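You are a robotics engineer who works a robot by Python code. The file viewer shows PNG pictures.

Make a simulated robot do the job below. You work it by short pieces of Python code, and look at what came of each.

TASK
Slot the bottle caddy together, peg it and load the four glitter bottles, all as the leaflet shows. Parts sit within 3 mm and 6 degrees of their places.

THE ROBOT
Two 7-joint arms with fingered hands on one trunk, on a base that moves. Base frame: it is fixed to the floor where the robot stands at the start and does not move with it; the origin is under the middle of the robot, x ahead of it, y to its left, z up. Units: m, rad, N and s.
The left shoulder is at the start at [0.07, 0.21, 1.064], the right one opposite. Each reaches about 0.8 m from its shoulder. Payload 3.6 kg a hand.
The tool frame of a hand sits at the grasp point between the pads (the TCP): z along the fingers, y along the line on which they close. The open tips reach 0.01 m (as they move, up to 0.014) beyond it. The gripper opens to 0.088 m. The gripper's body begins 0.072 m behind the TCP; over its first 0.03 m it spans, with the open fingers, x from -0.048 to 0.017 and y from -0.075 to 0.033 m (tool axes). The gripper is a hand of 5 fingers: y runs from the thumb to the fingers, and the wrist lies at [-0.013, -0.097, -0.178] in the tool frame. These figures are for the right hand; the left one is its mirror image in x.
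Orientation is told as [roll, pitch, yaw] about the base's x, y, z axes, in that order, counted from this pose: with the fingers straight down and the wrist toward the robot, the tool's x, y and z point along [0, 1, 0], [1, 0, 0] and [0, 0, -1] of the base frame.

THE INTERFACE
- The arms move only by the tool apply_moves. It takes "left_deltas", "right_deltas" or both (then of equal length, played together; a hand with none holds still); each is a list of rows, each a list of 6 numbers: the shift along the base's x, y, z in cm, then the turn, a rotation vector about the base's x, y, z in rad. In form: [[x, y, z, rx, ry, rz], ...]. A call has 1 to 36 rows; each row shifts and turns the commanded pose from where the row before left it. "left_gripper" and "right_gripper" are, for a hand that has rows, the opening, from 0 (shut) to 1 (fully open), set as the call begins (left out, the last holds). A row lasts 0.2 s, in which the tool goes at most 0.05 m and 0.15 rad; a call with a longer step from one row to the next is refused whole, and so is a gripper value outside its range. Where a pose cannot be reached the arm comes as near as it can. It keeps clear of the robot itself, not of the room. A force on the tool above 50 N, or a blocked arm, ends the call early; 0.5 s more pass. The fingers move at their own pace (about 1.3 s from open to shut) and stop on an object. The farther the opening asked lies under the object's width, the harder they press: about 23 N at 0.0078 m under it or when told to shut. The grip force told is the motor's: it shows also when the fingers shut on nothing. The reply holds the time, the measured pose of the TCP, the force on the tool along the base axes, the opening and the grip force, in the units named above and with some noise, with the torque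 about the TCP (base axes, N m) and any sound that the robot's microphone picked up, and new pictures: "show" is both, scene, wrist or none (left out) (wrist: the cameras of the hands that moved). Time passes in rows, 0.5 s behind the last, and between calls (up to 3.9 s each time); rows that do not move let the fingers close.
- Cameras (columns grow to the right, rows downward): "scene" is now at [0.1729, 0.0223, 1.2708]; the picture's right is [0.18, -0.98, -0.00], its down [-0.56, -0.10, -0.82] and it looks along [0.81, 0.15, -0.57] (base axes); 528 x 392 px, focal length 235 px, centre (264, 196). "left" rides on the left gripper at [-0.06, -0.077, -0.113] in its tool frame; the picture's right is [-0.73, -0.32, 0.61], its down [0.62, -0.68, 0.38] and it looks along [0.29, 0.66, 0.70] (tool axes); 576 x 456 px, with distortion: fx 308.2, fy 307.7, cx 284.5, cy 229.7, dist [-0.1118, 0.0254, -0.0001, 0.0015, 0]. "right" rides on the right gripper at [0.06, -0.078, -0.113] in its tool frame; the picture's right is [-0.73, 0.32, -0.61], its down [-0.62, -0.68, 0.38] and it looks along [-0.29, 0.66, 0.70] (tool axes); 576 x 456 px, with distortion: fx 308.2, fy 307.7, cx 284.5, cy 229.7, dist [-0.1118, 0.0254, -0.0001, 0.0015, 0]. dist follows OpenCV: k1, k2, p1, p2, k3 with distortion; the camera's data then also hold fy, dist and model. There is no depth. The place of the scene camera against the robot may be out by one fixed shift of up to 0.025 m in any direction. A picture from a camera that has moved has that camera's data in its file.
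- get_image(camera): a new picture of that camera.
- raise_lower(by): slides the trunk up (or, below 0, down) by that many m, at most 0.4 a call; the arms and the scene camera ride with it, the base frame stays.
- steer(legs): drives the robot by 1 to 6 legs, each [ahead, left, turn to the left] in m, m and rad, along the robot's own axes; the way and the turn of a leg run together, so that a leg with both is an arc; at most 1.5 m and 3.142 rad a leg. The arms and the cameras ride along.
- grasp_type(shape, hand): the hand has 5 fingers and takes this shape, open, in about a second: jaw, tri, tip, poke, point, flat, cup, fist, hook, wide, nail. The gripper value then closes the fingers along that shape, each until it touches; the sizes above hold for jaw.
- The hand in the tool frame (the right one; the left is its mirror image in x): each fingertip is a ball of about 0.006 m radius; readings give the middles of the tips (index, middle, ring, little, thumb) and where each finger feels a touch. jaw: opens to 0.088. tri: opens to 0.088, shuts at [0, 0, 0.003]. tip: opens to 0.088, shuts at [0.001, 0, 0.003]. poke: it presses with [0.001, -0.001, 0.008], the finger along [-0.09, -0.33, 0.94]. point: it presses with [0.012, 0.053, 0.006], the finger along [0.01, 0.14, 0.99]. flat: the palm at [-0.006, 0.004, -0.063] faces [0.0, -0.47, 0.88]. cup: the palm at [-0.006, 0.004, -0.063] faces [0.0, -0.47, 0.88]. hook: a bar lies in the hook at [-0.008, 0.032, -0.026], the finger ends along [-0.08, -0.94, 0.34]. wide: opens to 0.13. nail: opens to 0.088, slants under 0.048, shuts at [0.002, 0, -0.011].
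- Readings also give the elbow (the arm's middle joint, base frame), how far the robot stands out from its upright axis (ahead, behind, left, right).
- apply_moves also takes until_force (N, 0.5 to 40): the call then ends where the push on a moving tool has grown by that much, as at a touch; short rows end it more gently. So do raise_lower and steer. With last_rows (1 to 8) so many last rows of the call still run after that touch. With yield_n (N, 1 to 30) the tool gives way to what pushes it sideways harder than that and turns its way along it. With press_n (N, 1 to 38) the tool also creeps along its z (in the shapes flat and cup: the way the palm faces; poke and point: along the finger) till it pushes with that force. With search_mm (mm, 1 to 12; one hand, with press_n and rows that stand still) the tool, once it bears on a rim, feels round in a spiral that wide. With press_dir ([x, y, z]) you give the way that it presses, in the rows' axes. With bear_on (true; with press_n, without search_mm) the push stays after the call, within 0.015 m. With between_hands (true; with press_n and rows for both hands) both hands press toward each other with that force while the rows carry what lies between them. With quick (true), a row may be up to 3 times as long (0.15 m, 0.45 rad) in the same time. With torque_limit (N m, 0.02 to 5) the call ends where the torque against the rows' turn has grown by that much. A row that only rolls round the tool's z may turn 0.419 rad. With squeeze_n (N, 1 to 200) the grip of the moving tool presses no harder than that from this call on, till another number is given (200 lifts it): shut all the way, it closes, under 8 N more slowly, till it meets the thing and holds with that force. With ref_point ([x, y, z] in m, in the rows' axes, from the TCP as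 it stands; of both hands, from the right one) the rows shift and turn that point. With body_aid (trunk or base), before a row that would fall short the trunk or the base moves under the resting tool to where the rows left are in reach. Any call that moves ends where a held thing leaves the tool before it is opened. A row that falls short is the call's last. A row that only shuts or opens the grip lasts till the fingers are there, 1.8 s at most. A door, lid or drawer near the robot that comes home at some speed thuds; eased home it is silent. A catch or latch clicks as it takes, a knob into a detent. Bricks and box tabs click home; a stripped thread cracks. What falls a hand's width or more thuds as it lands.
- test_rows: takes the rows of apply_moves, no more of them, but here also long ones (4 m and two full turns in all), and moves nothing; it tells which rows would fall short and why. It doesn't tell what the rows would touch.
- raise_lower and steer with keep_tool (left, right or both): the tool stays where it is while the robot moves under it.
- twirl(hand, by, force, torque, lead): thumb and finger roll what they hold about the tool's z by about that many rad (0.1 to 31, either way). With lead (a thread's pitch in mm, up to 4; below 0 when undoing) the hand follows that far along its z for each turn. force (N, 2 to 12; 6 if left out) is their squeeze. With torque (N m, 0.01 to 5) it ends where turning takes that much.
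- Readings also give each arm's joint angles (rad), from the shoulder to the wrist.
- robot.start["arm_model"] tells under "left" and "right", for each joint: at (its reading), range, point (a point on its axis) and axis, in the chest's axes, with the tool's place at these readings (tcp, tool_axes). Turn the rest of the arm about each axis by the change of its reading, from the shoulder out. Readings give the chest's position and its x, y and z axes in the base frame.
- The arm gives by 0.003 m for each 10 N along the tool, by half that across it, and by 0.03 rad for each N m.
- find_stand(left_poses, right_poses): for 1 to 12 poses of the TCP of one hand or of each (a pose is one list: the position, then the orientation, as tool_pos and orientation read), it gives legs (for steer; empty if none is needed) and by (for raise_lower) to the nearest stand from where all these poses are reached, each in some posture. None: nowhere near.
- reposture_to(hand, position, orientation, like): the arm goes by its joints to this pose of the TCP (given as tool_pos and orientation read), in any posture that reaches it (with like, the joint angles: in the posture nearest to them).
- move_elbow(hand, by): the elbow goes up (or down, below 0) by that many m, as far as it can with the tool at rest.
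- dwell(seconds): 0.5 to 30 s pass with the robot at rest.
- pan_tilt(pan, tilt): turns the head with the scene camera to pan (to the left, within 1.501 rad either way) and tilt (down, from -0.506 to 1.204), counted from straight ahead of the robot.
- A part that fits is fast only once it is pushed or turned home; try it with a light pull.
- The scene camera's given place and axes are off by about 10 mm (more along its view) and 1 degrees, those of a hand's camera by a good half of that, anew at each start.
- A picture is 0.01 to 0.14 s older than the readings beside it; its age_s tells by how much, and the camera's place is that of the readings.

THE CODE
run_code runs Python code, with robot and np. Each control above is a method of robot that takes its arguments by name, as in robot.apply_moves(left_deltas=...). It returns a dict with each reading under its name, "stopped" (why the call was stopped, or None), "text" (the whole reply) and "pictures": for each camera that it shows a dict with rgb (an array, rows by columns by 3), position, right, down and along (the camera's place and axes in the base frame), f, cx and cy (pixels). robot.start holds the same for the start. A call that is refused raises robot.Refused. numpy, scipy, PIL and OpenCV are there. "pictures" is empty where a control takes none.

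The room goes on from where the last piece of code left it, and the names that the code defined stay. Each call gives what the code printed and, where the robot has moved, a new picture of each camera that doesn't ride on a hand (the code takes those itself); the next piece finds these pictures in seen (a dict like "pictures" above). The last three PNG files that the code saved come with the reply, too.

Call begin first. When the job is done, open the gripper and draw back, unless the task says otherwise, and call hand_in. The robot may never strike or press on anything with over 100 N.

Request:
begin()

```text
The code runs in /workdir/runs/start0.
time: 0.0
left_tool_pos: [0.5063, 0.1653, 1.034]
left_orientation: [-0.002, 0.0, -0.001]
left_force: [0.3, 0.4, 0.4]
left_wrist_torque: [0.01, -0.02, 0.0]
left_finger_gap: 0.0874
left_gripper_force: 0.1
left_shape: jaw
left_fingertips: [[-0.0049, 0.0492, 0.0024], [0.0082, 0.0495, 0.0028], [0.0234, 0.0502, -0.0001], [0.0367, 0.0481, -0.0155], [0.0, -0.0504, 0.0013]]
left_joint angles: [2.077, 0.881, -1.682, 2.014, 1.395, -1.412, 1.154]
left_elbow: [0.2626, 0.4226, 1.1692]
right_tool_pos: [0.5043, -0.216, 0.9934]
right_orientation: [0.0, 0.0, 0.0]
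right_force: [-0.5, -0.6, -0.6]
right_wrist_torque: [-0.01, 0.01, 0.01]
right_finger_gap: 0.0876
right_gripper_force: 0.1
right_shape: jaw
right_fingertips: [[0.0047, 0.049, 0.0021], [-0.0085, 0.0495, 0.0029], [-0.0229, 0.0498, -0.0005], [-0.0355, 0.0476, -0.016], [-0.0001, -0.0502, 0.0009]]
right_joint angles: [1.862, 1.056, -1.545, 2.086, 1.276, -1.412, 1.052]
right_elbow: [0.2389, -0.4638, 1.1172]
trunk travel left (down, up): [-0.6, 0.34]
robot x, y, heading: [-0.0003, 0.0007, 0.002]
stands out: [0.57, 0.267, 0.493, 0.528]
chest position: [0.0025, -0.0005, 1.0639]
chest axes: [[1.0, 0.0, -0.0026], [0.0, 1.0, 0.0002], [0.0026, -0.0002, 1.0]]
head pan, tilt: [0.187, 0.599]
at 0 s; pictures: scene
```

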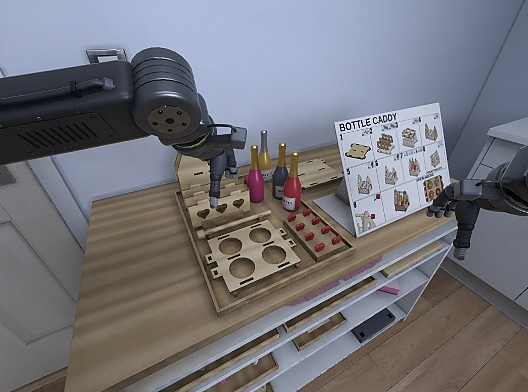

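```python
import numpy as np, cv2
from PIL import Image
print(robot.start.keys())
print(robot.start['arm_model'])
def save(name, pic, s=1):
    im=Image.fromarray(pic['rgb'].astype(np.uint8))
    if s!=1: im=im.resize((int(im.width*s),int(im.height*s)),Image.LANCZOS)
    im.save(name)
for c in ['scene','left','right']:
    r=robot.get_image(camera=c)
    print(c, r.keys())
    p=r['pictures'][c]
    print({k:v for k,v in p.items() if k!='rgb'})
    save(c+'.png',p,2)
```

```text
dict_keys(['stopped', 'text', 'time', 'left_tool_pos', 'left_orientation', 'left_force', 'left_wrist_torque', 'left_finger_gap', 'left_gripper_force', 'left_shape', 'left_fingertips', 'left_joint angles', 'left_elbow', 'right_tool_pos', 'right_orientation', 'right_force', 'right_wrist_torque', 'right_finger_gap', 'right_gripper_force', 'right_shape', 'right_fingertips', 'right_joint angles', 'right_elbow', 'trunk travel left (down, up)', 'robot x, y, heading', 'stands out', 'chest position', 'chest axes', 'head pan, tilt', 'pictures', 'arm_model'])
{'left': {'at': [2.07642, 0.88069, -1.68162, 2.01376, 1.39365, -1.41249, 1.15296], 'range': [[-1.15192, 2.96706], [-0.40143, 2.56563], [-2.56563, 2.56563], [0.03491, 2.51327], [-2.86234, 2.86234], [-1.41372, 1.41372], [-3.00197, 3.00197]], 'point': [[0.0672, 0.1426, 0.0003], [0.0672, 0.2105, 0.0003], [0.1184, 0.2815, 0.0288], [0.2588, 0.4287, 0.1033], [0.3212, 0.357, 0.1258], [0.4034, 0.1783, 0.149], [0.4367, 0.1783, 0.1052]], 'axis': [[0.0, -1.0, 0.0002], [-0.4867, 0.0002, 0.8736], [-0.5561, -0.7712, -0.3097], [0.4091, 0.0703, -0.9098], [-0.4152, 0.9022, -0.117], [-0.7278, -0.4066, -0.5523], [-0.6045, -0.0002, 0.7966]], 'slides': [False, False, False, False, False, False, False], 'tcp': [0.5009, 0.1657, -0.0285], 'tool_axes': [[-0.0007, 1.0, -0.0003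], [1.0, 0.0007, 0.0034], [0.0034, -0.0003, -1.0]]}, 'right': {'at': [1.86244, 1.0561, -1.54514, 2.08654, 1.27601, -1.41232, 1.05191], 'range': [[-1.15192, 2.96706], [-0.40143, 2.56563], [-2.56563, 2.56563], [0.03491, 2.51327], [-2.86234, 2.86234], [-1.41372, 1.41372], [-3.00197, 3.00197]], 'point': [[0.0672, -0.1422, 0.0004], [0.0672, -0.2101, 0.0004], [0.1105, -0.2902, 0.0135], [0.2357, -0.4628, 0.0523], [0.3048, -0.3979, 0.0757], [0.4009, -0.2281, 0.1095], [0.4342, -0.2281, 0.0657]], 'axis': [[0.0, -1.0, 0.0002], [0.29, -0.0002, -0.957], [0.4711, -0.8704, 0.1429], [-0.3113, -0.0125, 0.9502], [0.4857, 0.8574, 0.1704], [0.6912, -0.496, 0.5256], [0.6051, -0.0005, -0.7961]], 'slides': [False, False, False, False, False, False, False], 'tcp': [0.4986, -0.2156, -0.068], 'tool_axes': [[0.0004, 1.0, -0.0004], [1.0, -0.0004, 0.0041], [0.0041, -0.0004, -1.0]]}}
scene dict_keys(['stopped', 'text', 'taken', 'pictures'])
{'position': array([0.1729, 0.0223, 1.2708]), 'right': array([ 1.849e-01, -9.828e-01, -7.000e-04]), 'down': array([-0.5557, -0.104 , -0.8249]), 'along': array([ 0.8106,  0.1529, -0.5653]), 'f': 234.9, 'cx': 264.0, 'cy': 196.0, 'age_s': 0.084}
left dict_keys(['stopped', 'text', 'taken', 'pictures'])
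{'position': array([0.4278, 0.1043, 1.1458]), 'right': array([-0.3238, -0.7269, -0.6056]), 'down': array([-0.6819,  0.623 , -0.3832]), 'along': array([ 0.6558,  0.2888, -0.6974]), 'f': 308.2, 'cx': 284.5, 'cy': 229.7, 'fy': 307.7, 'dist': array([-1.118e-01,  2.540e-02, -1.000e-04,  1.500e-03,  0.000e+00]), 'model': 'radial', 'age_s': 0.104}
right dict_keys(['stopped', 'text', 'taken', 'pictures'])
{'position': array([ 0.4265, -0.1544,  1.1071]), 'right': array([ 0.3249, -0.7254,  0.6067]), 'down': array([-0.6812, -0.6246, -0.382 ]), 'along': array([ 0.6561, -0.2892, -0.6971]), 'f': 308.2, 'cx': 284.5, 'cy': 229.7, 'fy': 307.7, 'dist': array([-1.118e-01,  2.540e-02, -1.000e-04,  1.500e-03,  0.000e+00]), 'model': 'radial', 'age_s': 0.081}
at 0 s; pictures: scene.png, left.png, right.png
```

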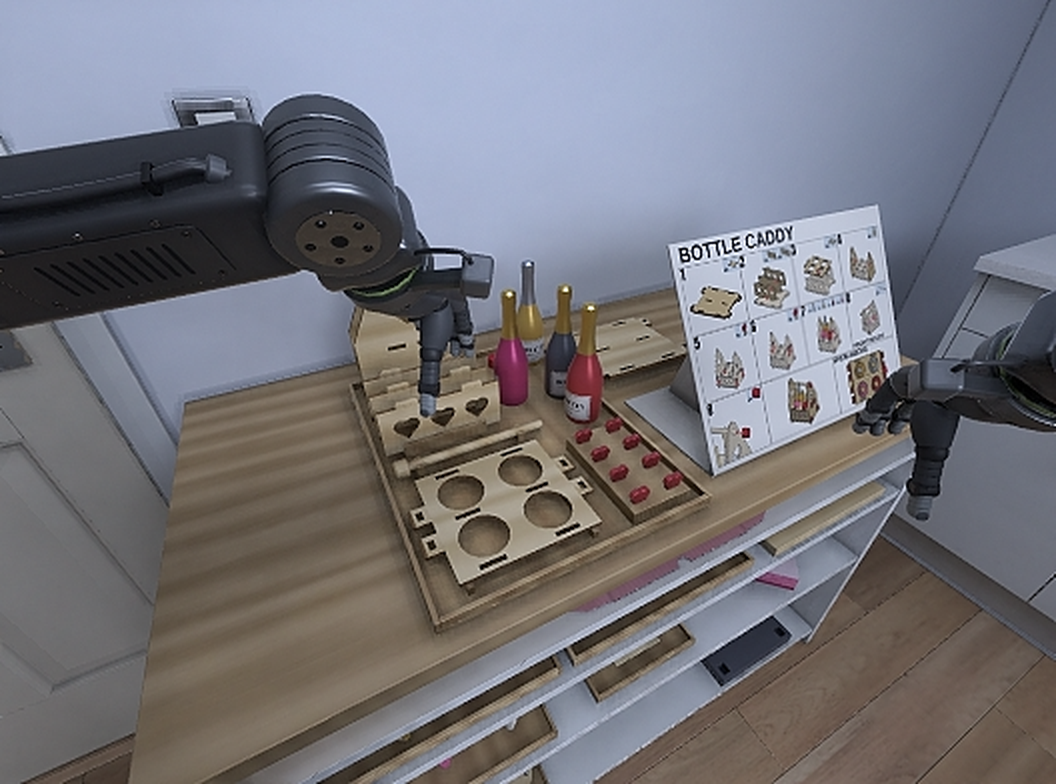

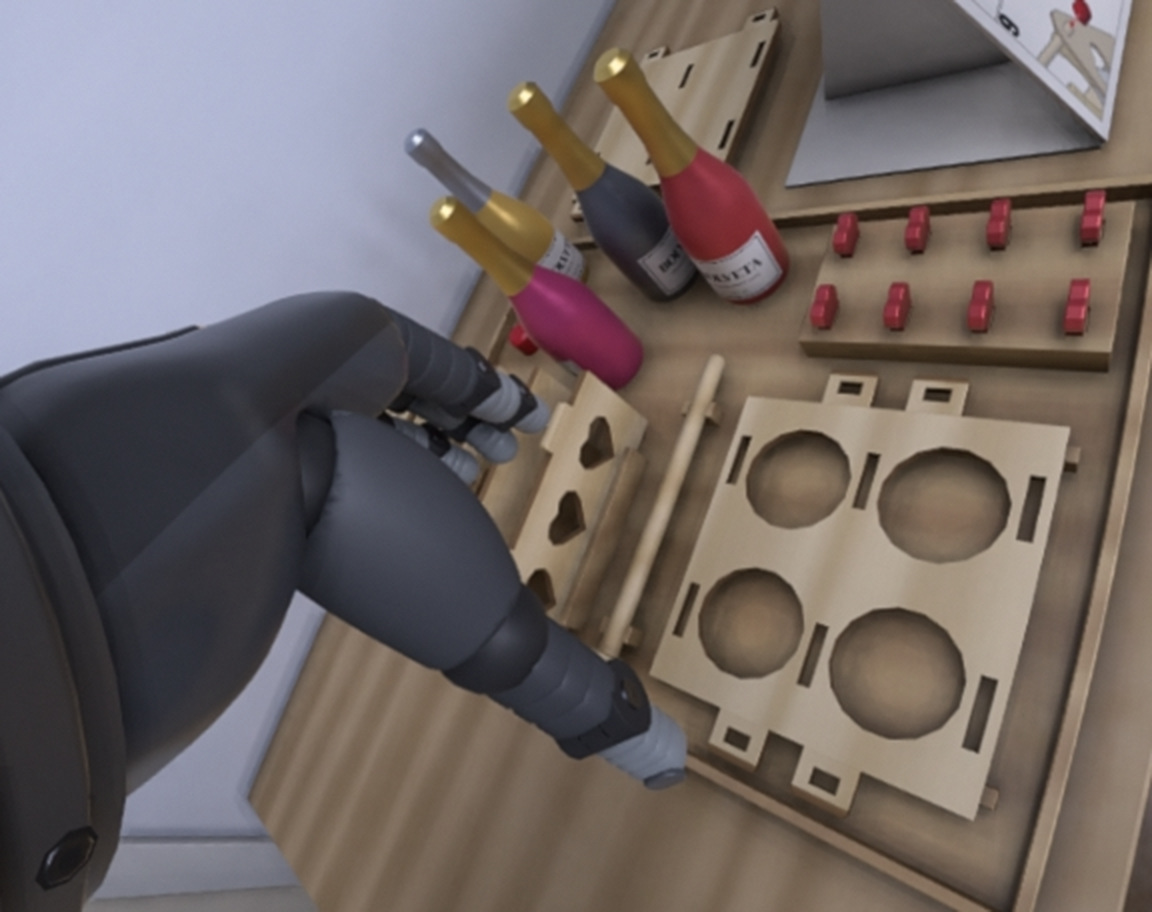

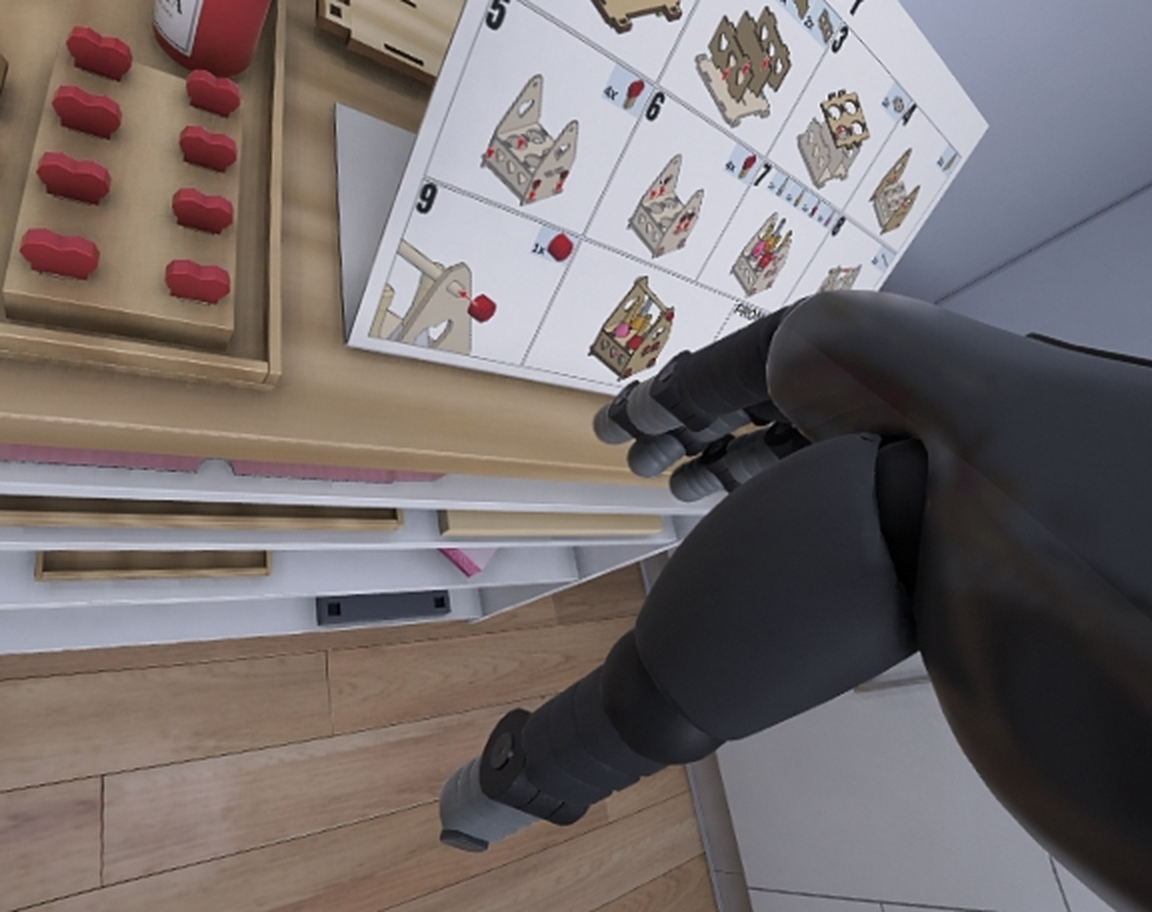

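```python
from scipy.spatial.transform import Rotation as Rot
np.set_printoptions(precision=4, suppress=True, linewidth=150)
def KD(p):
    K=np.array([[p['f'],0,p['cx']],[0,p.get('fy',p['f']),p['cy']],[0,0,1.]])
    d=np.array(p.get('dist',np.zeros(5)),float)
    return K,d
def Rc(p):
    R=np.array([p['right'],p['down'],p['along']],float).T
    u,s,vt=np.linalg.svd(R); return u@vt
def ray(p,uv):
    K,d=KD(p)
    n=cv2.undistortPointsIter(np.array(uv,float).reshape(-1,1,2),K,d,None,None,(cv2.TERM_CRITERIA_COUNT|cv2.TERM_CRITERIA_EPS,50,1e-9)).reshape(-1,2)
    v=np.c_[n,np.ones(len(n))]@Rc(p).T
    v/=np.linalg.norm(v,axis=1)[:,None]
    return v if np.ndim(uv)>1 else v[0]
def proj(p,X):
    K,d=KD(p)
    X=np.array(X,float); Xc=(X.reshape(-1,3)-p['position'])@Rc(p)
    uv,_=cv2.projectPoints(Xc,np.zeros(3),np.zeros(3),K,d)
    uv=uv.reshape(-1,2)
    return uv if X.ndim>1 else uv[0]
def onz(p,uv,z):
    v=ray(p,uv); t=(z-p['position'][2])/v[...,2]
    return p['position']+v*np.array(t)[...,None]
def onplane(p,uv,P0,n):
    v=ray(p,uv); t=((np.array(P0)-p['position'])@n)/(v@n)
    return p['position']+v*np.array(t)[...,None]
def tri(obs):
    A=np.zeros((3,3));b=np.zeros(3)
    for p,uv in obs:
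        v=ray(p,uv);M=np.eye(3)-np.outer(v,v);A+=M;b+=M@p['position']
    X=np.linalg.solve(A,b)
    return X,[round(float(np.linalg.norm(proj(p,X)-uv)),1) for p,uv in obs]
def pic(c): return robot.get_image(camera=c)['pictures'][c]
S0=pic('scene');L0=pic('left');R0=pic('right')
h=lambda a,b:(a/2,b/2)
print('leaflet bl',tri([(S0,h(716,474)),(R0,h(348,345)),(L0,h(1107,140))]))
print('leaflet tr',tri([(S0,h(877,206)),(R0,h(988,126))]))
print('tray fr',tri([(S0,h(711,495)),(R0,h(279,378))]))
print('red top',tri([(S0,h(589,306)),(L0,h(612,62))]))
print('plate',tri([(S0,h(459,584)),(L0,h(974,818))]))
print('plate',tri([(S0,h(602,519)),(L0,h(1069,427))]))
```

```text
leaflet bl (array([ 0.6425, -0.126 ,  0.8391]), [3.8, 4.2, 7.4])
leaflet tr (array([ 1.025 , -0.3669,  1.0954]), [0.8, 1.2])
tray fr (array([ 0.58  , -0.1151,  0.868 ]), [1.4, 3.4])
red top (array([0.7519, 0.0498, 1.0088]), [2.0, 5.5])
plate (array([0.4266, 0.1387, 0.8592]), [0.1, 0.3])
plate (array([0.5284, 0.0104, 0.8603]), [2.0, 5.5])
at 0 s; pictures: none, as the robot has not moved
```

```python
RZ0=np.array([[0,1,0],[1,0,0],[0,0,-1.]]).T
def o2R(o): return Rot.from_euler('xyz',o).as_matrix()@RZ0
def R2o(R): return Rot.from_matrix(R@RZ0.T).as_euler('xyz')
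ST=dict(robot.start)
def upd(r):
    for k,v in r.items():
        if k not in('pictures',): ST[k]=v
    return r
def pose(hand): return np.array(ST[hand+'_tool_pos']),o2R(ST[hand+'_orientation'])
def brief(r,hand=None):
    for hd in ([hand] if hand else ['left','right']):
        print(hd,'pos',np.array(r[hd+'_tool_pos']),'ori',np.array(r[hd+'_orientation']),'F',r[hd+'_force'],'T',r[hd+'_wrist_torque'],'gap',r[hd+'_finger_gap'],'gf',r[hd+'_gripper_force'])
    if r.get('stopped'): print('STOPPED:',r['stopped'])
def rows_to(p0,R0_,p1,R1,step=0.03,rstep=0.12,n=None):
    d=np.array(p1)-p0; rv=Rot.from_matrix(R1@R0_.T).as_rotvec()
    if n is None: n=max(1,int(np.ceil(max(np.linalg.norm(d)/step,np.linalg.norm(rv)/rstep))))
    return [list(map(float,np.r_[d*100/n,rv/n]))]*n
print('leaflet tl',onz(S0,h(668,243),1.095),'br',onz(S0,h(905,385),0.84),onz(S0,h(716,474),0.84))
for n,uv in dict(tfl=(130,784),tbl=(186,402),tr_fl=(440,632),tr_fr=(711,505),tr_bl=(350,395),tab_br=(672,287),tab_r=(915,358),tab_f=(248,784),tab_f2=(912,440)).items():
    print(n,onz(S0,h(*uv),0.84))
```

```text
leaflet tl [ 0.7756 -0.0396  1.095 ] br [ 0.9256 -0.4712  0.84  ] [ 0.6511 -0.1347  0.84  ]
tfl [0.2383 0.3313 0.84  ]
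tbl [0.6642 0.663  0.84  ]
tr_fl [0.3878 0.1463 0.84  ]
tr_fr [ 0.5952 -0.1214  0.84  ]
tr_bl [0.7296 0.4186 0.84  ]
tab_br [ 1.2935 -0.1191  0.84  ]
tab_r [ 1.0266 -0.5302  0.84  ]
tab_f [0.2543 0.2464 0.84  ]
tab_f2 [ 0.7725 -0.4157  0.84  ]
at 0 s; pictures: none, as the robot has not moved
```

```python
r=upd(robot.raise_lower(by=0.2)); brief(r)
TH=np.radians(38)
U=np.array([np.sin(TH),-np.cos(TH),0]);V=np.array([np.cos(TH),np.sin(TH),0]);Z=np.array([0,0,1.])
t=-0.08*V
r=upd(robot.steer(legs=[[t[0],t[1],0],[0,0,float(TH)],[0,-0.5,0]])); print(r['text'])
```

```text
left pos [0.5068 0.1657 1.2307] ori [-0.002  0.002 -0.001] F [-0.5, 0.2, -0.1] T [-0.02, 0.0, 0.0] gap 0.0874 gf 0.0
right pos [ 0.5032 -0.2156  1.1924] ori [0. 0. 0.] F [-0.1, -0.2, -0.1] T [0.02, 0.04, 0.03] gap 0.0876 gf 0.0
time: 8.7
left_tool_pos: [0.5419, -0.0018, 1.232]
left_orientation: [-0.001, 0.005, 0.664]
left_force: [0.2, -0.4, -0.8]
left_wrist_torque: [0.01, -0.01, -0.05]
left_finger_gap: 0.0874
left_gripper_force: 0.1
left_shape: jaw
left_fingertips: [[-0.0049, 0.0492, 0.0024], [0.0082, 0.0495, 0.0028], [0.0234, 0.0502, -0.0001], [0.0367, 0.0481, -0.0155], [0.0, -0.0504, 0.0013]]
left_joint angles: [2.079, 0.88, -1.681, 2.012, 1.398, -1.415, 1.152]
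left_elbow: [0.1907, 0.053, 1.3637]
right_tool_pos: [0.7751, -0.3023, 1.1941]
right_orientation: [-0.001, 0.004, 0.663]
right_force: [-0.4, 0.1, -0.1]
right_wrist_torque: [-0.01, -0.01, 0.02]
right_finger_gap: 0.0875
right_gripper_force: 0.0
right_shape: jaw
right_fingertips: [[0.0047, 0.049, 0.0021], [-0.0085, 0.0495, 0.0029], [-0.0229, 0.0498, -0.0005], [-0.0355, 0.0476, -0.016], [-0.0001, -0.0502, 0.0009]]
right_joint angles: [1.866, 1.056, -1.545, 2.084, 1.281, -1.414, 1.051]
right_elbow: [0.7173, -0.6612, 1.3135]
trunk travel left (down, up): [-0.799, 0.141]
robot x, y, heading: [0.2447, -0.444, 0.667]
stands out: [0.57, 0.267, 0.495, 0.526]
chest position: [0.2479, -0.4408, 1.2643]
chest axes: [[0.787, 0.6169, -0.0026], [-0.6169, 0.787, -0.0012], [0.0014, 0.0025, 1.0]]
head pan, tilt: [0.187, 0.599]
at 9 s; pictures: scene
```

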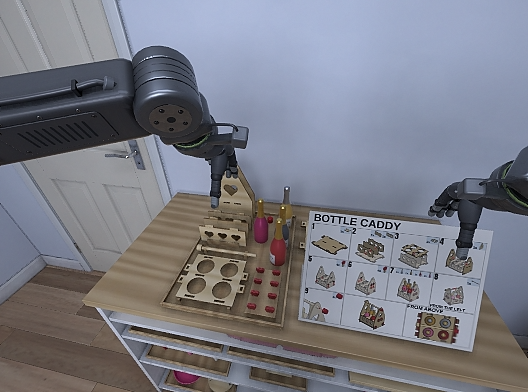

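```python
RW=Rot.from_euler('z',TH).as_matrix()   # W -> base
def toW(p): return np.array(p,float)@RW
def toB(p): return np.array(p,float)@RW.T
def picW(p):
    q=dict(p)
    for k in('position','right','down','along'): q[k]=toW(p[k])
    return q
def pic(c): return picW(robot.get_image(camera=c)['pictures'][c])
def pose(hand): return toW(ST[hand+'_tool_pos']),RW.T@o2R(ST[hand+'_orientation'])
def E(roll=0,pitch=0,yaw=0): return o2R(np.radians([roll,pitch,yaw]))
def force(hand): return toW(ST[hand+'_force'])
def brief(r=None,hand=None):
    for hd in ([hand] if hand else ['left','right']):
        p,R=pose(hd)
        print(hd,'p',p,'rpy',np.degrees(R2o(R)).round(1),'F',force(hd).round(1),'T',toW(ST[hd+'_wrist_torque']).round(2),'gap',ST[hd+'_finger_gap'],'gf',ST[hd+'_gripper_force'])
    if r is not None and r.get('stopped'): print('STOPPED:',r['stopped'])
    if r is not None:
        for k in r:
            if 'sound' in k or 'touch' in k or 'heard' in k: print(k,r[k])
def rowsW(p0,R0_,p1,R1,step=0.03,rstep=0.12,n=None):
    d=np.array(p1)-p0; rv=Rot.from_matrix(R1@R0_.T).as_rotvec()
    if n is None: n=max(1,int(np.ceil(max(np.linalg.norm(d)/step,np.linalg.norm(rv)/rstep))))
    return [list(map(float,np.r_[toB(d)*100/n,toB(rv)/n]))]*n
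def test(hand,p,R=None):
    p0,R0_=pose(hand)
    if R is None:R=R0_
    return robot.test_rows(**{hand+'_deltas':rowsW(p0,R0_,p,R,0.05,0.15)[:36]})['text']
def go(hand,p=None,R=None,grip=None,step=0.03,rstep=0.12,quiet=False,n=None,**kw):
    p0,R0_=pose(hand)
    if p is None:p=p0
    if R is None:R=R0_
    rows=rowsW(p0,R0_,p,R,step,rstep,n)
    for i in range(0,len(rows),36):
        a={hand+'_deltas':rows[i:i+36]}
        if grip is not None:a[hand+'_gripper']=float(grip)
        r=upd(robot.apply_moves(**a,**kw))
        if r['stopped']:break
    if not quiet or r['stopped']: brief(r,hand)
    return r
CAMT={'left':(np.array([-0.06,-0.077,-0.113]),np.array([[-0.73,-0.32,0.61],[0.62,-0.68,0.38],[0.29,0.66,0.70]]).T),
      'right':(np.array([0.06,-0.078,-0.113]),np.array([[-0.73,0.32,-0.61],[-0.62,-0.68,0.38],[-0.29,0.66,0.70]]).T)}
for hd in('left','right'):
    p=pic(hd);P,R=pose(hd)
    CAMT[hd]=(R.T@(p['position']-P),R.T@Rc(p)); print(CAMT[hd])
brief()
S1=pic('scene');save('s.png',S1,2)
print(test('right',[0.42,-0.70,1.05],E(0,-25,20)))
```

```text
(array([-0.0598, -0.0783, -0.1134]), array([[-0.7266,  0.6222,  0.2913],
       [-0.3197, -0.6815,  0.6583],
       [ 0.6081,  0.3852,  0.6941]]))
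(array([ 0.0613, -0.0773, -0.1132]), array([[-0.7254, -0.6251, -0.2881],
       [ 0.3228, -0.6786,  0.6597],
       [-0.6079,  0.3856,  0.6941]]))
left p [ 0.4259 -0.335   1.232 ] rpy [-0.1  0.3  0. ] F [-0.1 -0.4 -0.8] T [ 0.   -0.01 -0.05] gap 0.0874 gf 0.1
right p [ 0.4247 -0.7154  1.1941] rpy [-0.1  0.2 -0. ] F [-0.3  0.3 -0.1] T [-0.01 -0.    0.02] gap 0.0875 gf 0.0
every row is in reach
right fingertips at the last pose, as now bent (base frame): [[0.781, -0.253, 1.069], [0.794, -0.26, 1.069], [0.805, -0.268, 1.071], [0.811, -0.282, 1.085], [0.738, -0.332, 1.028]]
at 9 s; pictures: scene, s.png
```

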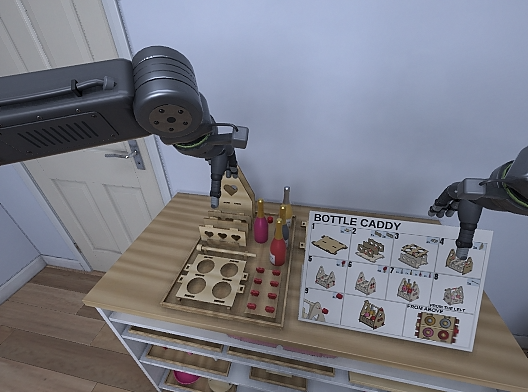

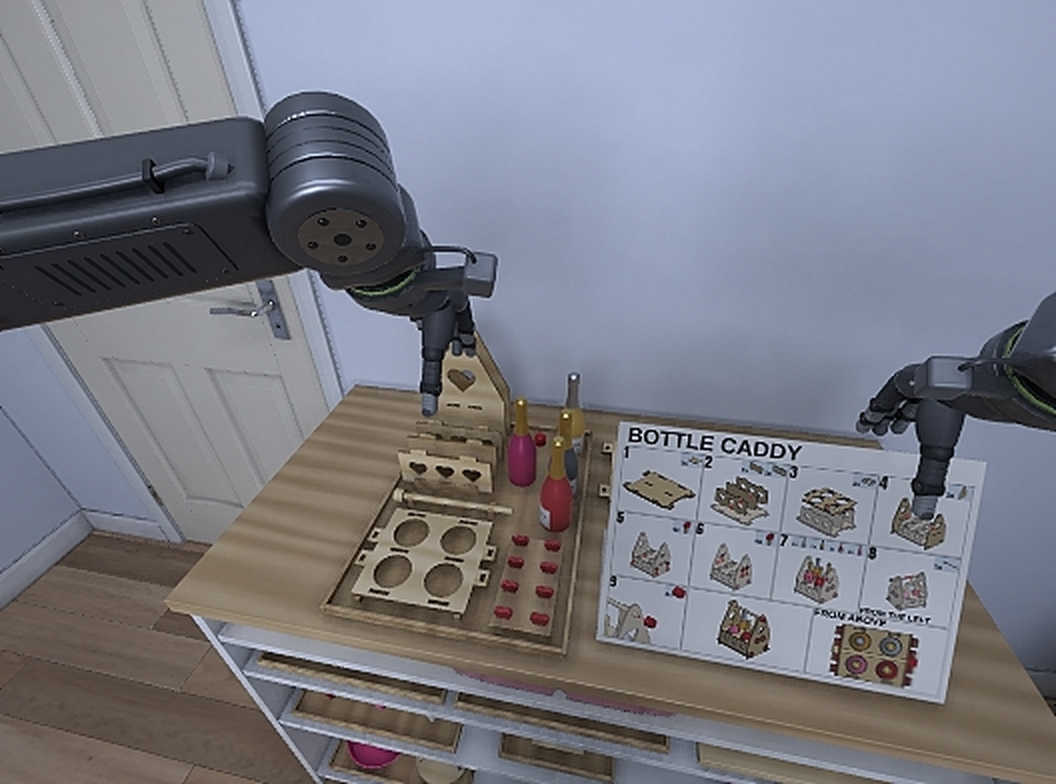

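```python
LB=np.array([0.43,-0.50,0.84]); Lup=np.array([0.156,0,0.255]);Lup/=np.linalg.norm(Lup); Lr=np.array([0,-1.,0]); Ln=np.cross(Lr,Lup)
print(Ln)
def rectify(p,O,ex,ey,x0,x1,y0,y1,res=0.0004):
    xs=np.arange(x0,x1,res);ys=np.arange(y1,y0,-res)
    G=O+xs[None,:,None]*ex+ys[:,None,None]*ey
    Xc=(G.reshape(-1,3)-p['position'])@Rc(p)
    K,d=KD(p); zz=np.maximum(Xc[:,2],1e-4);x=Xc[:,0]/zz;y=Xc[:,1]/zz;r2=x*x+y*y
    f=1+d[0]*r2+d[1]*r2*r2
    u=K[0,0]*(x*f+2*d[2]*x*y+d[3]*(r2+2*x*x))+K[0,2];v=K[1,1]*(y*f+d[2]*(r2+2*y*y)+2*d[3]*x*y)+K[1,2]
    u=np.clip(u,-10,2000);v=np.clip(v,-10,2000)
    return cv2.remap(p['rgb'].astype(np.uint8),u.reshape(G.shape[:2]).astype(np.float32),v.reshape(G.shape[:2]).astype(np.float32),cv2.INTER_CUBIC)
def camto(hand,C,R): return np.array(C)-R@CAMT[hand][0]
Rl=E(0,-20,0)
go('right',[0.36,-0.70,1.17],Rl,grip=0)
r=upd(robot.raise_lower(by=-0.08))
LP={}
def leaf(a,b,d=0.2):
    C=LB+a*Lr+b*Lup+d*Ln
    go('right',camto('right',C,Rl),Rl)
    p=pic('right');LP[(a,b)]=p
    return p
p=leaf(0.12,0.2)
save('a.png',p,2)
Image.fromarray(rectify(p,LB,Lr,Lup,-0.01,0.25,0.08,0.31,0.00025)).save('b.png')
```

```text
[-0.853   0.      0.5219]
right p [ 0.3718 -0.7019  1.174 ] rpy [  0.1 -16.5   0.2] F [-0.1 -0.3  0.2] T [0.01 0.02 0.  ] gap 0.0311 gf 0.2
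right p [ 0.4753 -0.6807  1.0346] rpy [ -0.3 -20.1   0.2] F [ 0.   0.2 -0.4] T [0.   0.02 0.01] gap 0.0001 gf 23.1
at 14 s; pictures: scene, a.png, b.png
```

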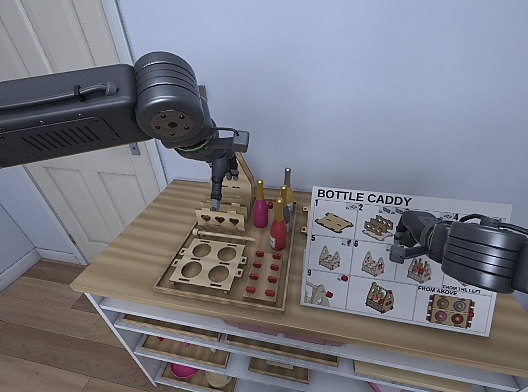

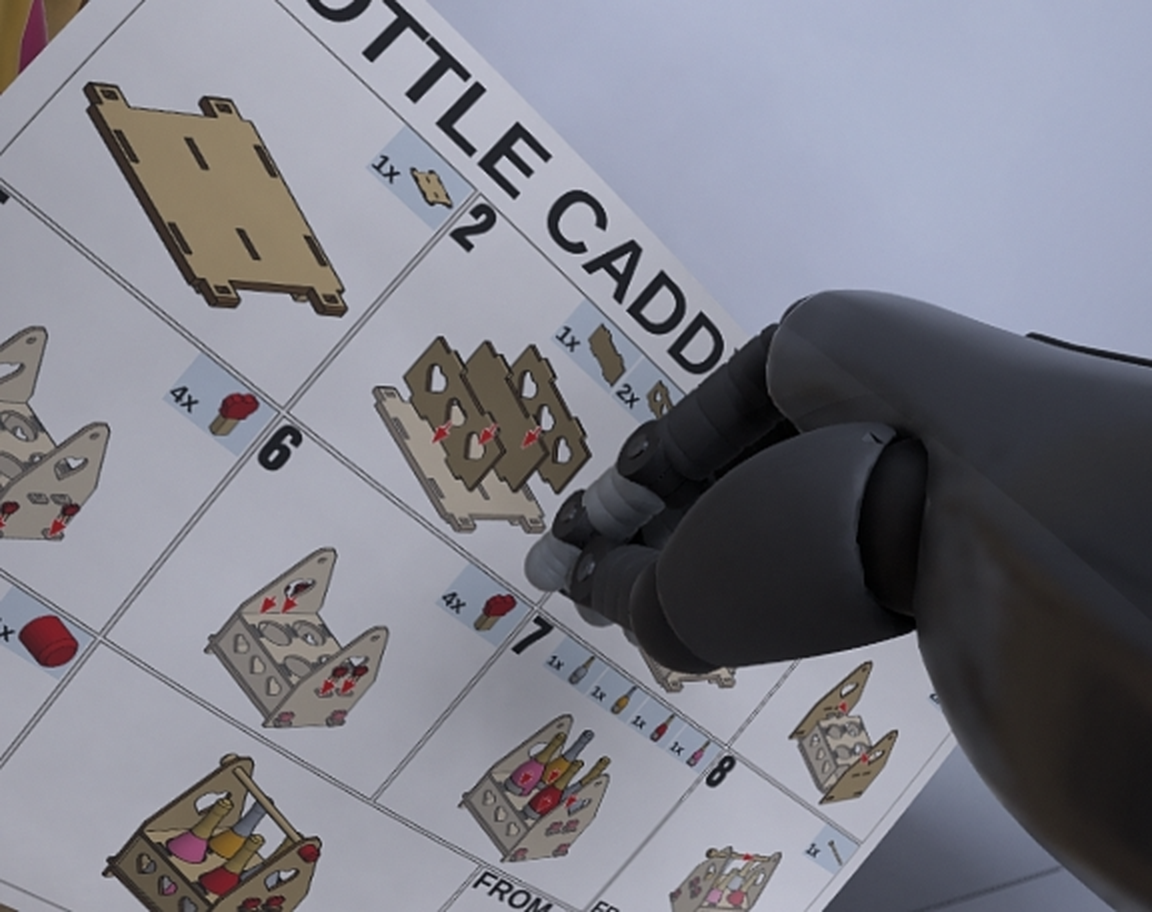

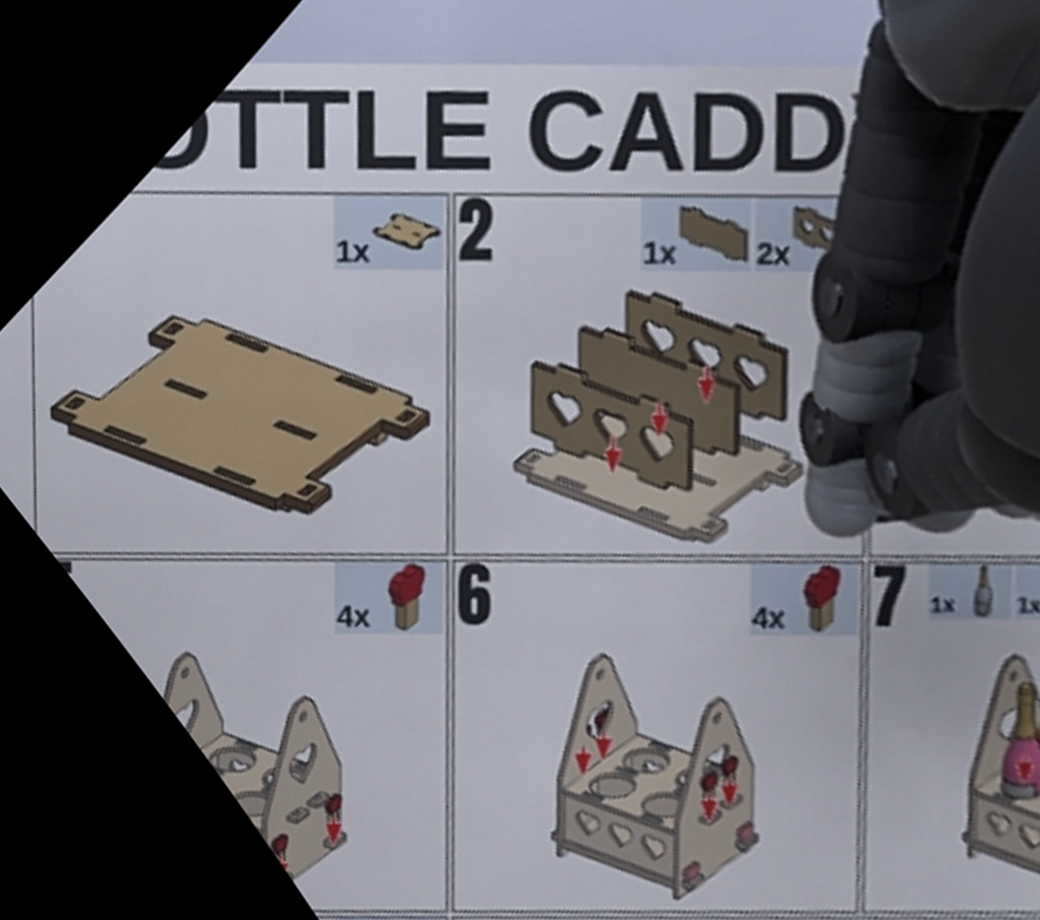

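```python
p=leaf(0.36,0.21,0.18)
Image.fromarray(rectify(p,LB,Lr,Lup,0.20,0.43,0.08,0.28,0.0002)).save('a.png')
p=leaf(0.36,0.12,0.18)
Image.fromarray(rectify(p,LB,Lr,Lup,0.20,0.43,0.0,0.19,0.0002)).save('b.png')
p=leaf(0.15,0.11,0.18)
Image.fromarray(rectify(p,LB,Lr,Lup,-0.01,0.26,0.0,0.19,0.00022)).save('c.png')
```

```text
right p [ 0.4986 -0.9238  1.0318] rpy [  0.5 -19.9  -0.4] F [-0.2  0.4  0.1] T [ 0.02 -0.   -0.04] gap 0.0001 gf 22.8
right p [ 0.4515 -0.9201  0.9571] rpy [ -0.1 -20.1   0.2] F [0.5 0.3 0.3] T [-0.02  0.04  0.01] gap 0.0001 gf 22.8
right p [ 0.4433 -0.7125  0.9496] rpy [ -0.1 -20.1   0. ] F [-0.2  0.  -0.2] T [ 0.   -0.03  0.03] gap 0.0001 gf 22.5
at 20 s; pictures: scene, a.png, b.png, c.png
```

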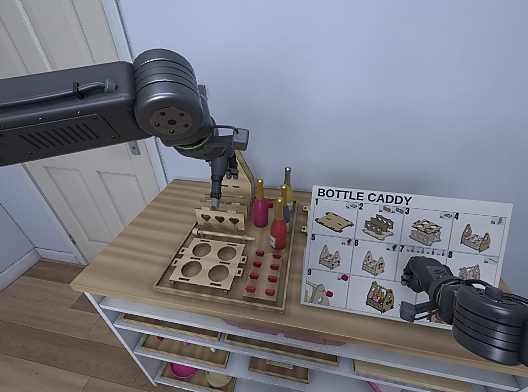

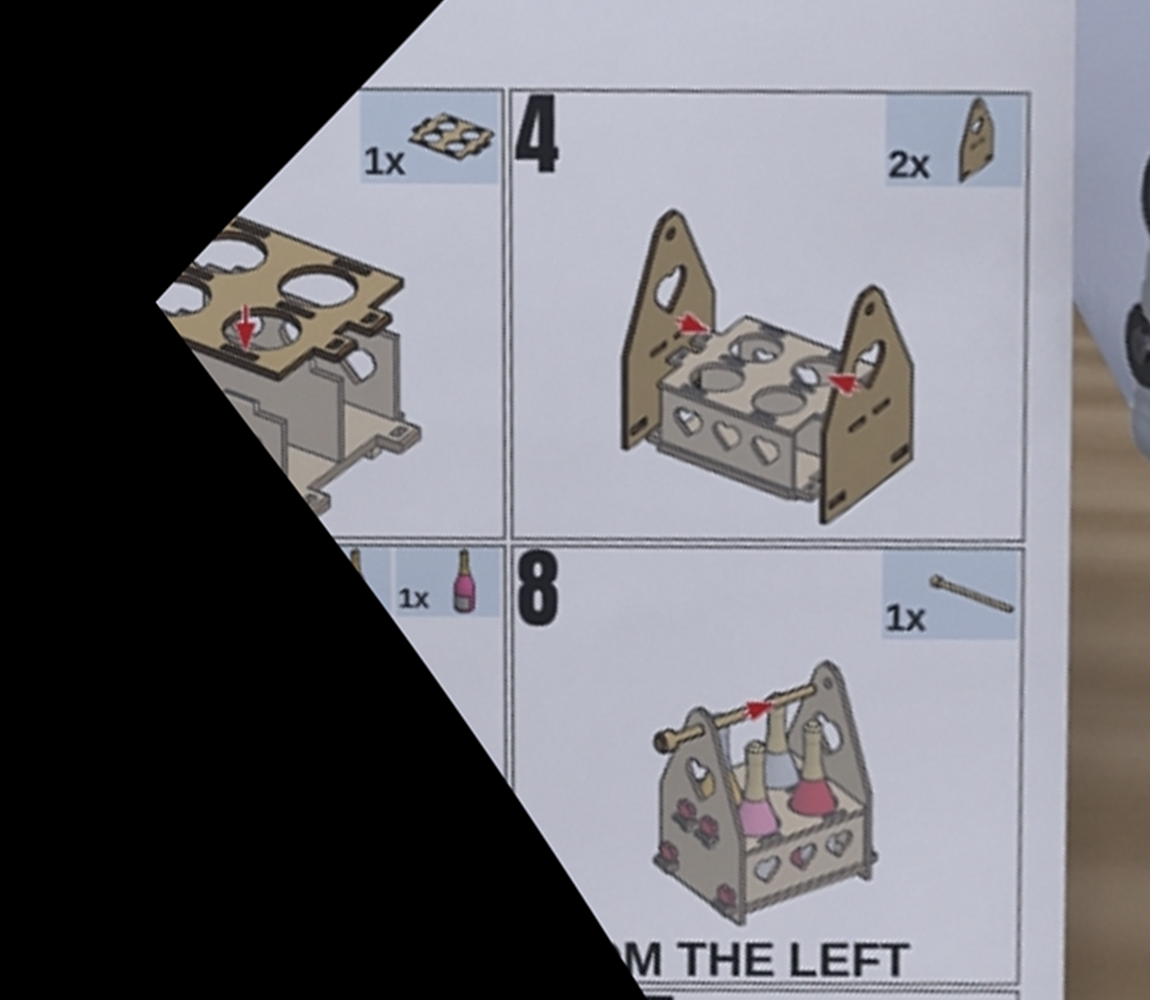

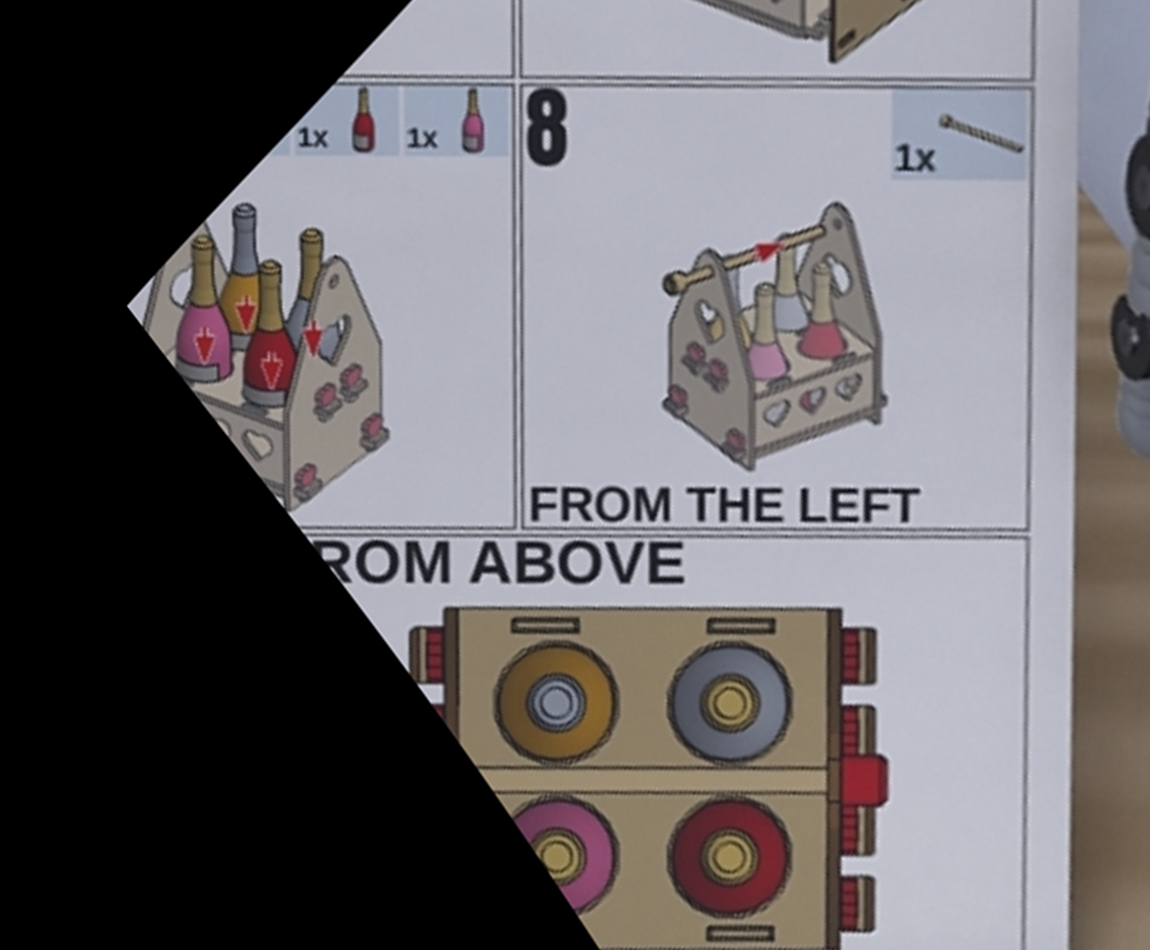

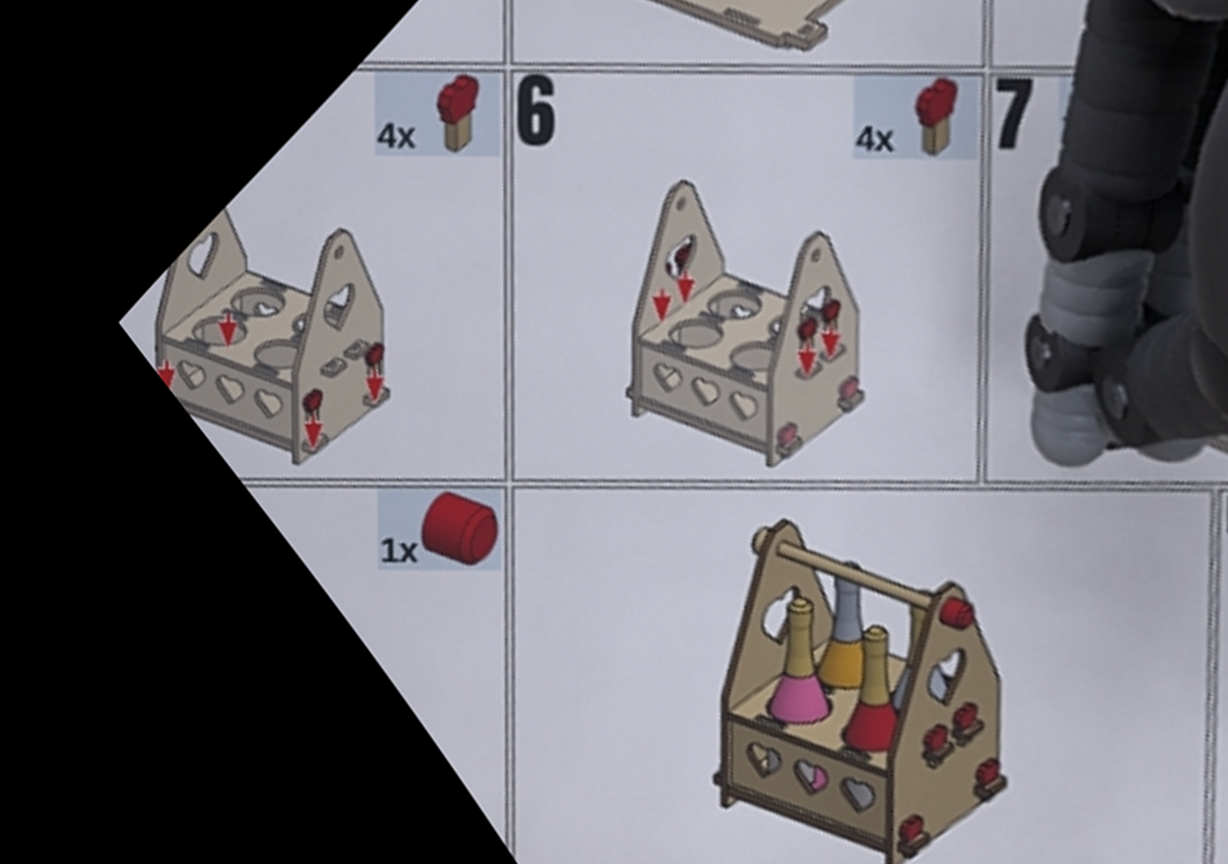

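```python
p=leaf(0.07,0.075,0.18)
Image.fromarray(rectify(p,LB,Lr,Lup,-0.01,0.18,0.0,0.19,0.0002)).save('a.png')
p=leaf(0.275,0.085,0.18)
Image.fromarray(rectify(p,LB,Lr,Lup,0.16,0.40,0.0,0.19,0.0002)).save('b.png')
p=leaf(0.245,0.21,0.18)
Image.fromarray(rectify(p,LB,Lr,Lup,0.13,0.35,0.08,0.28,0.0002)).save('c.png')
```

```text
right p [ 0.426  -0.6305  0.9162] rpy [ -0.3 -20.   -0. ] F [-0.7 -0.5  0.1] T [ 0.02 -0.    0.  ] gap 0.0001 gf 22.8
right p [ 0.431  -0.834   0.9254] rpy [  0.  -20.    0.1] F [ 0.  -0.3 -0.1] T [-0.02  0.   -0.02] gap 0.0001 gf 23.3
right p [ 0.499  -0.8079  1.0334] rpy [ -0.2 -19.9   0. ] F [ 0.6 -0.6 -0.4] T [-0.01  0.01  0.  ] gap 0.0001 gf 23.1
at 25 s; pictures: scene, a.png, b.png, c.png
```

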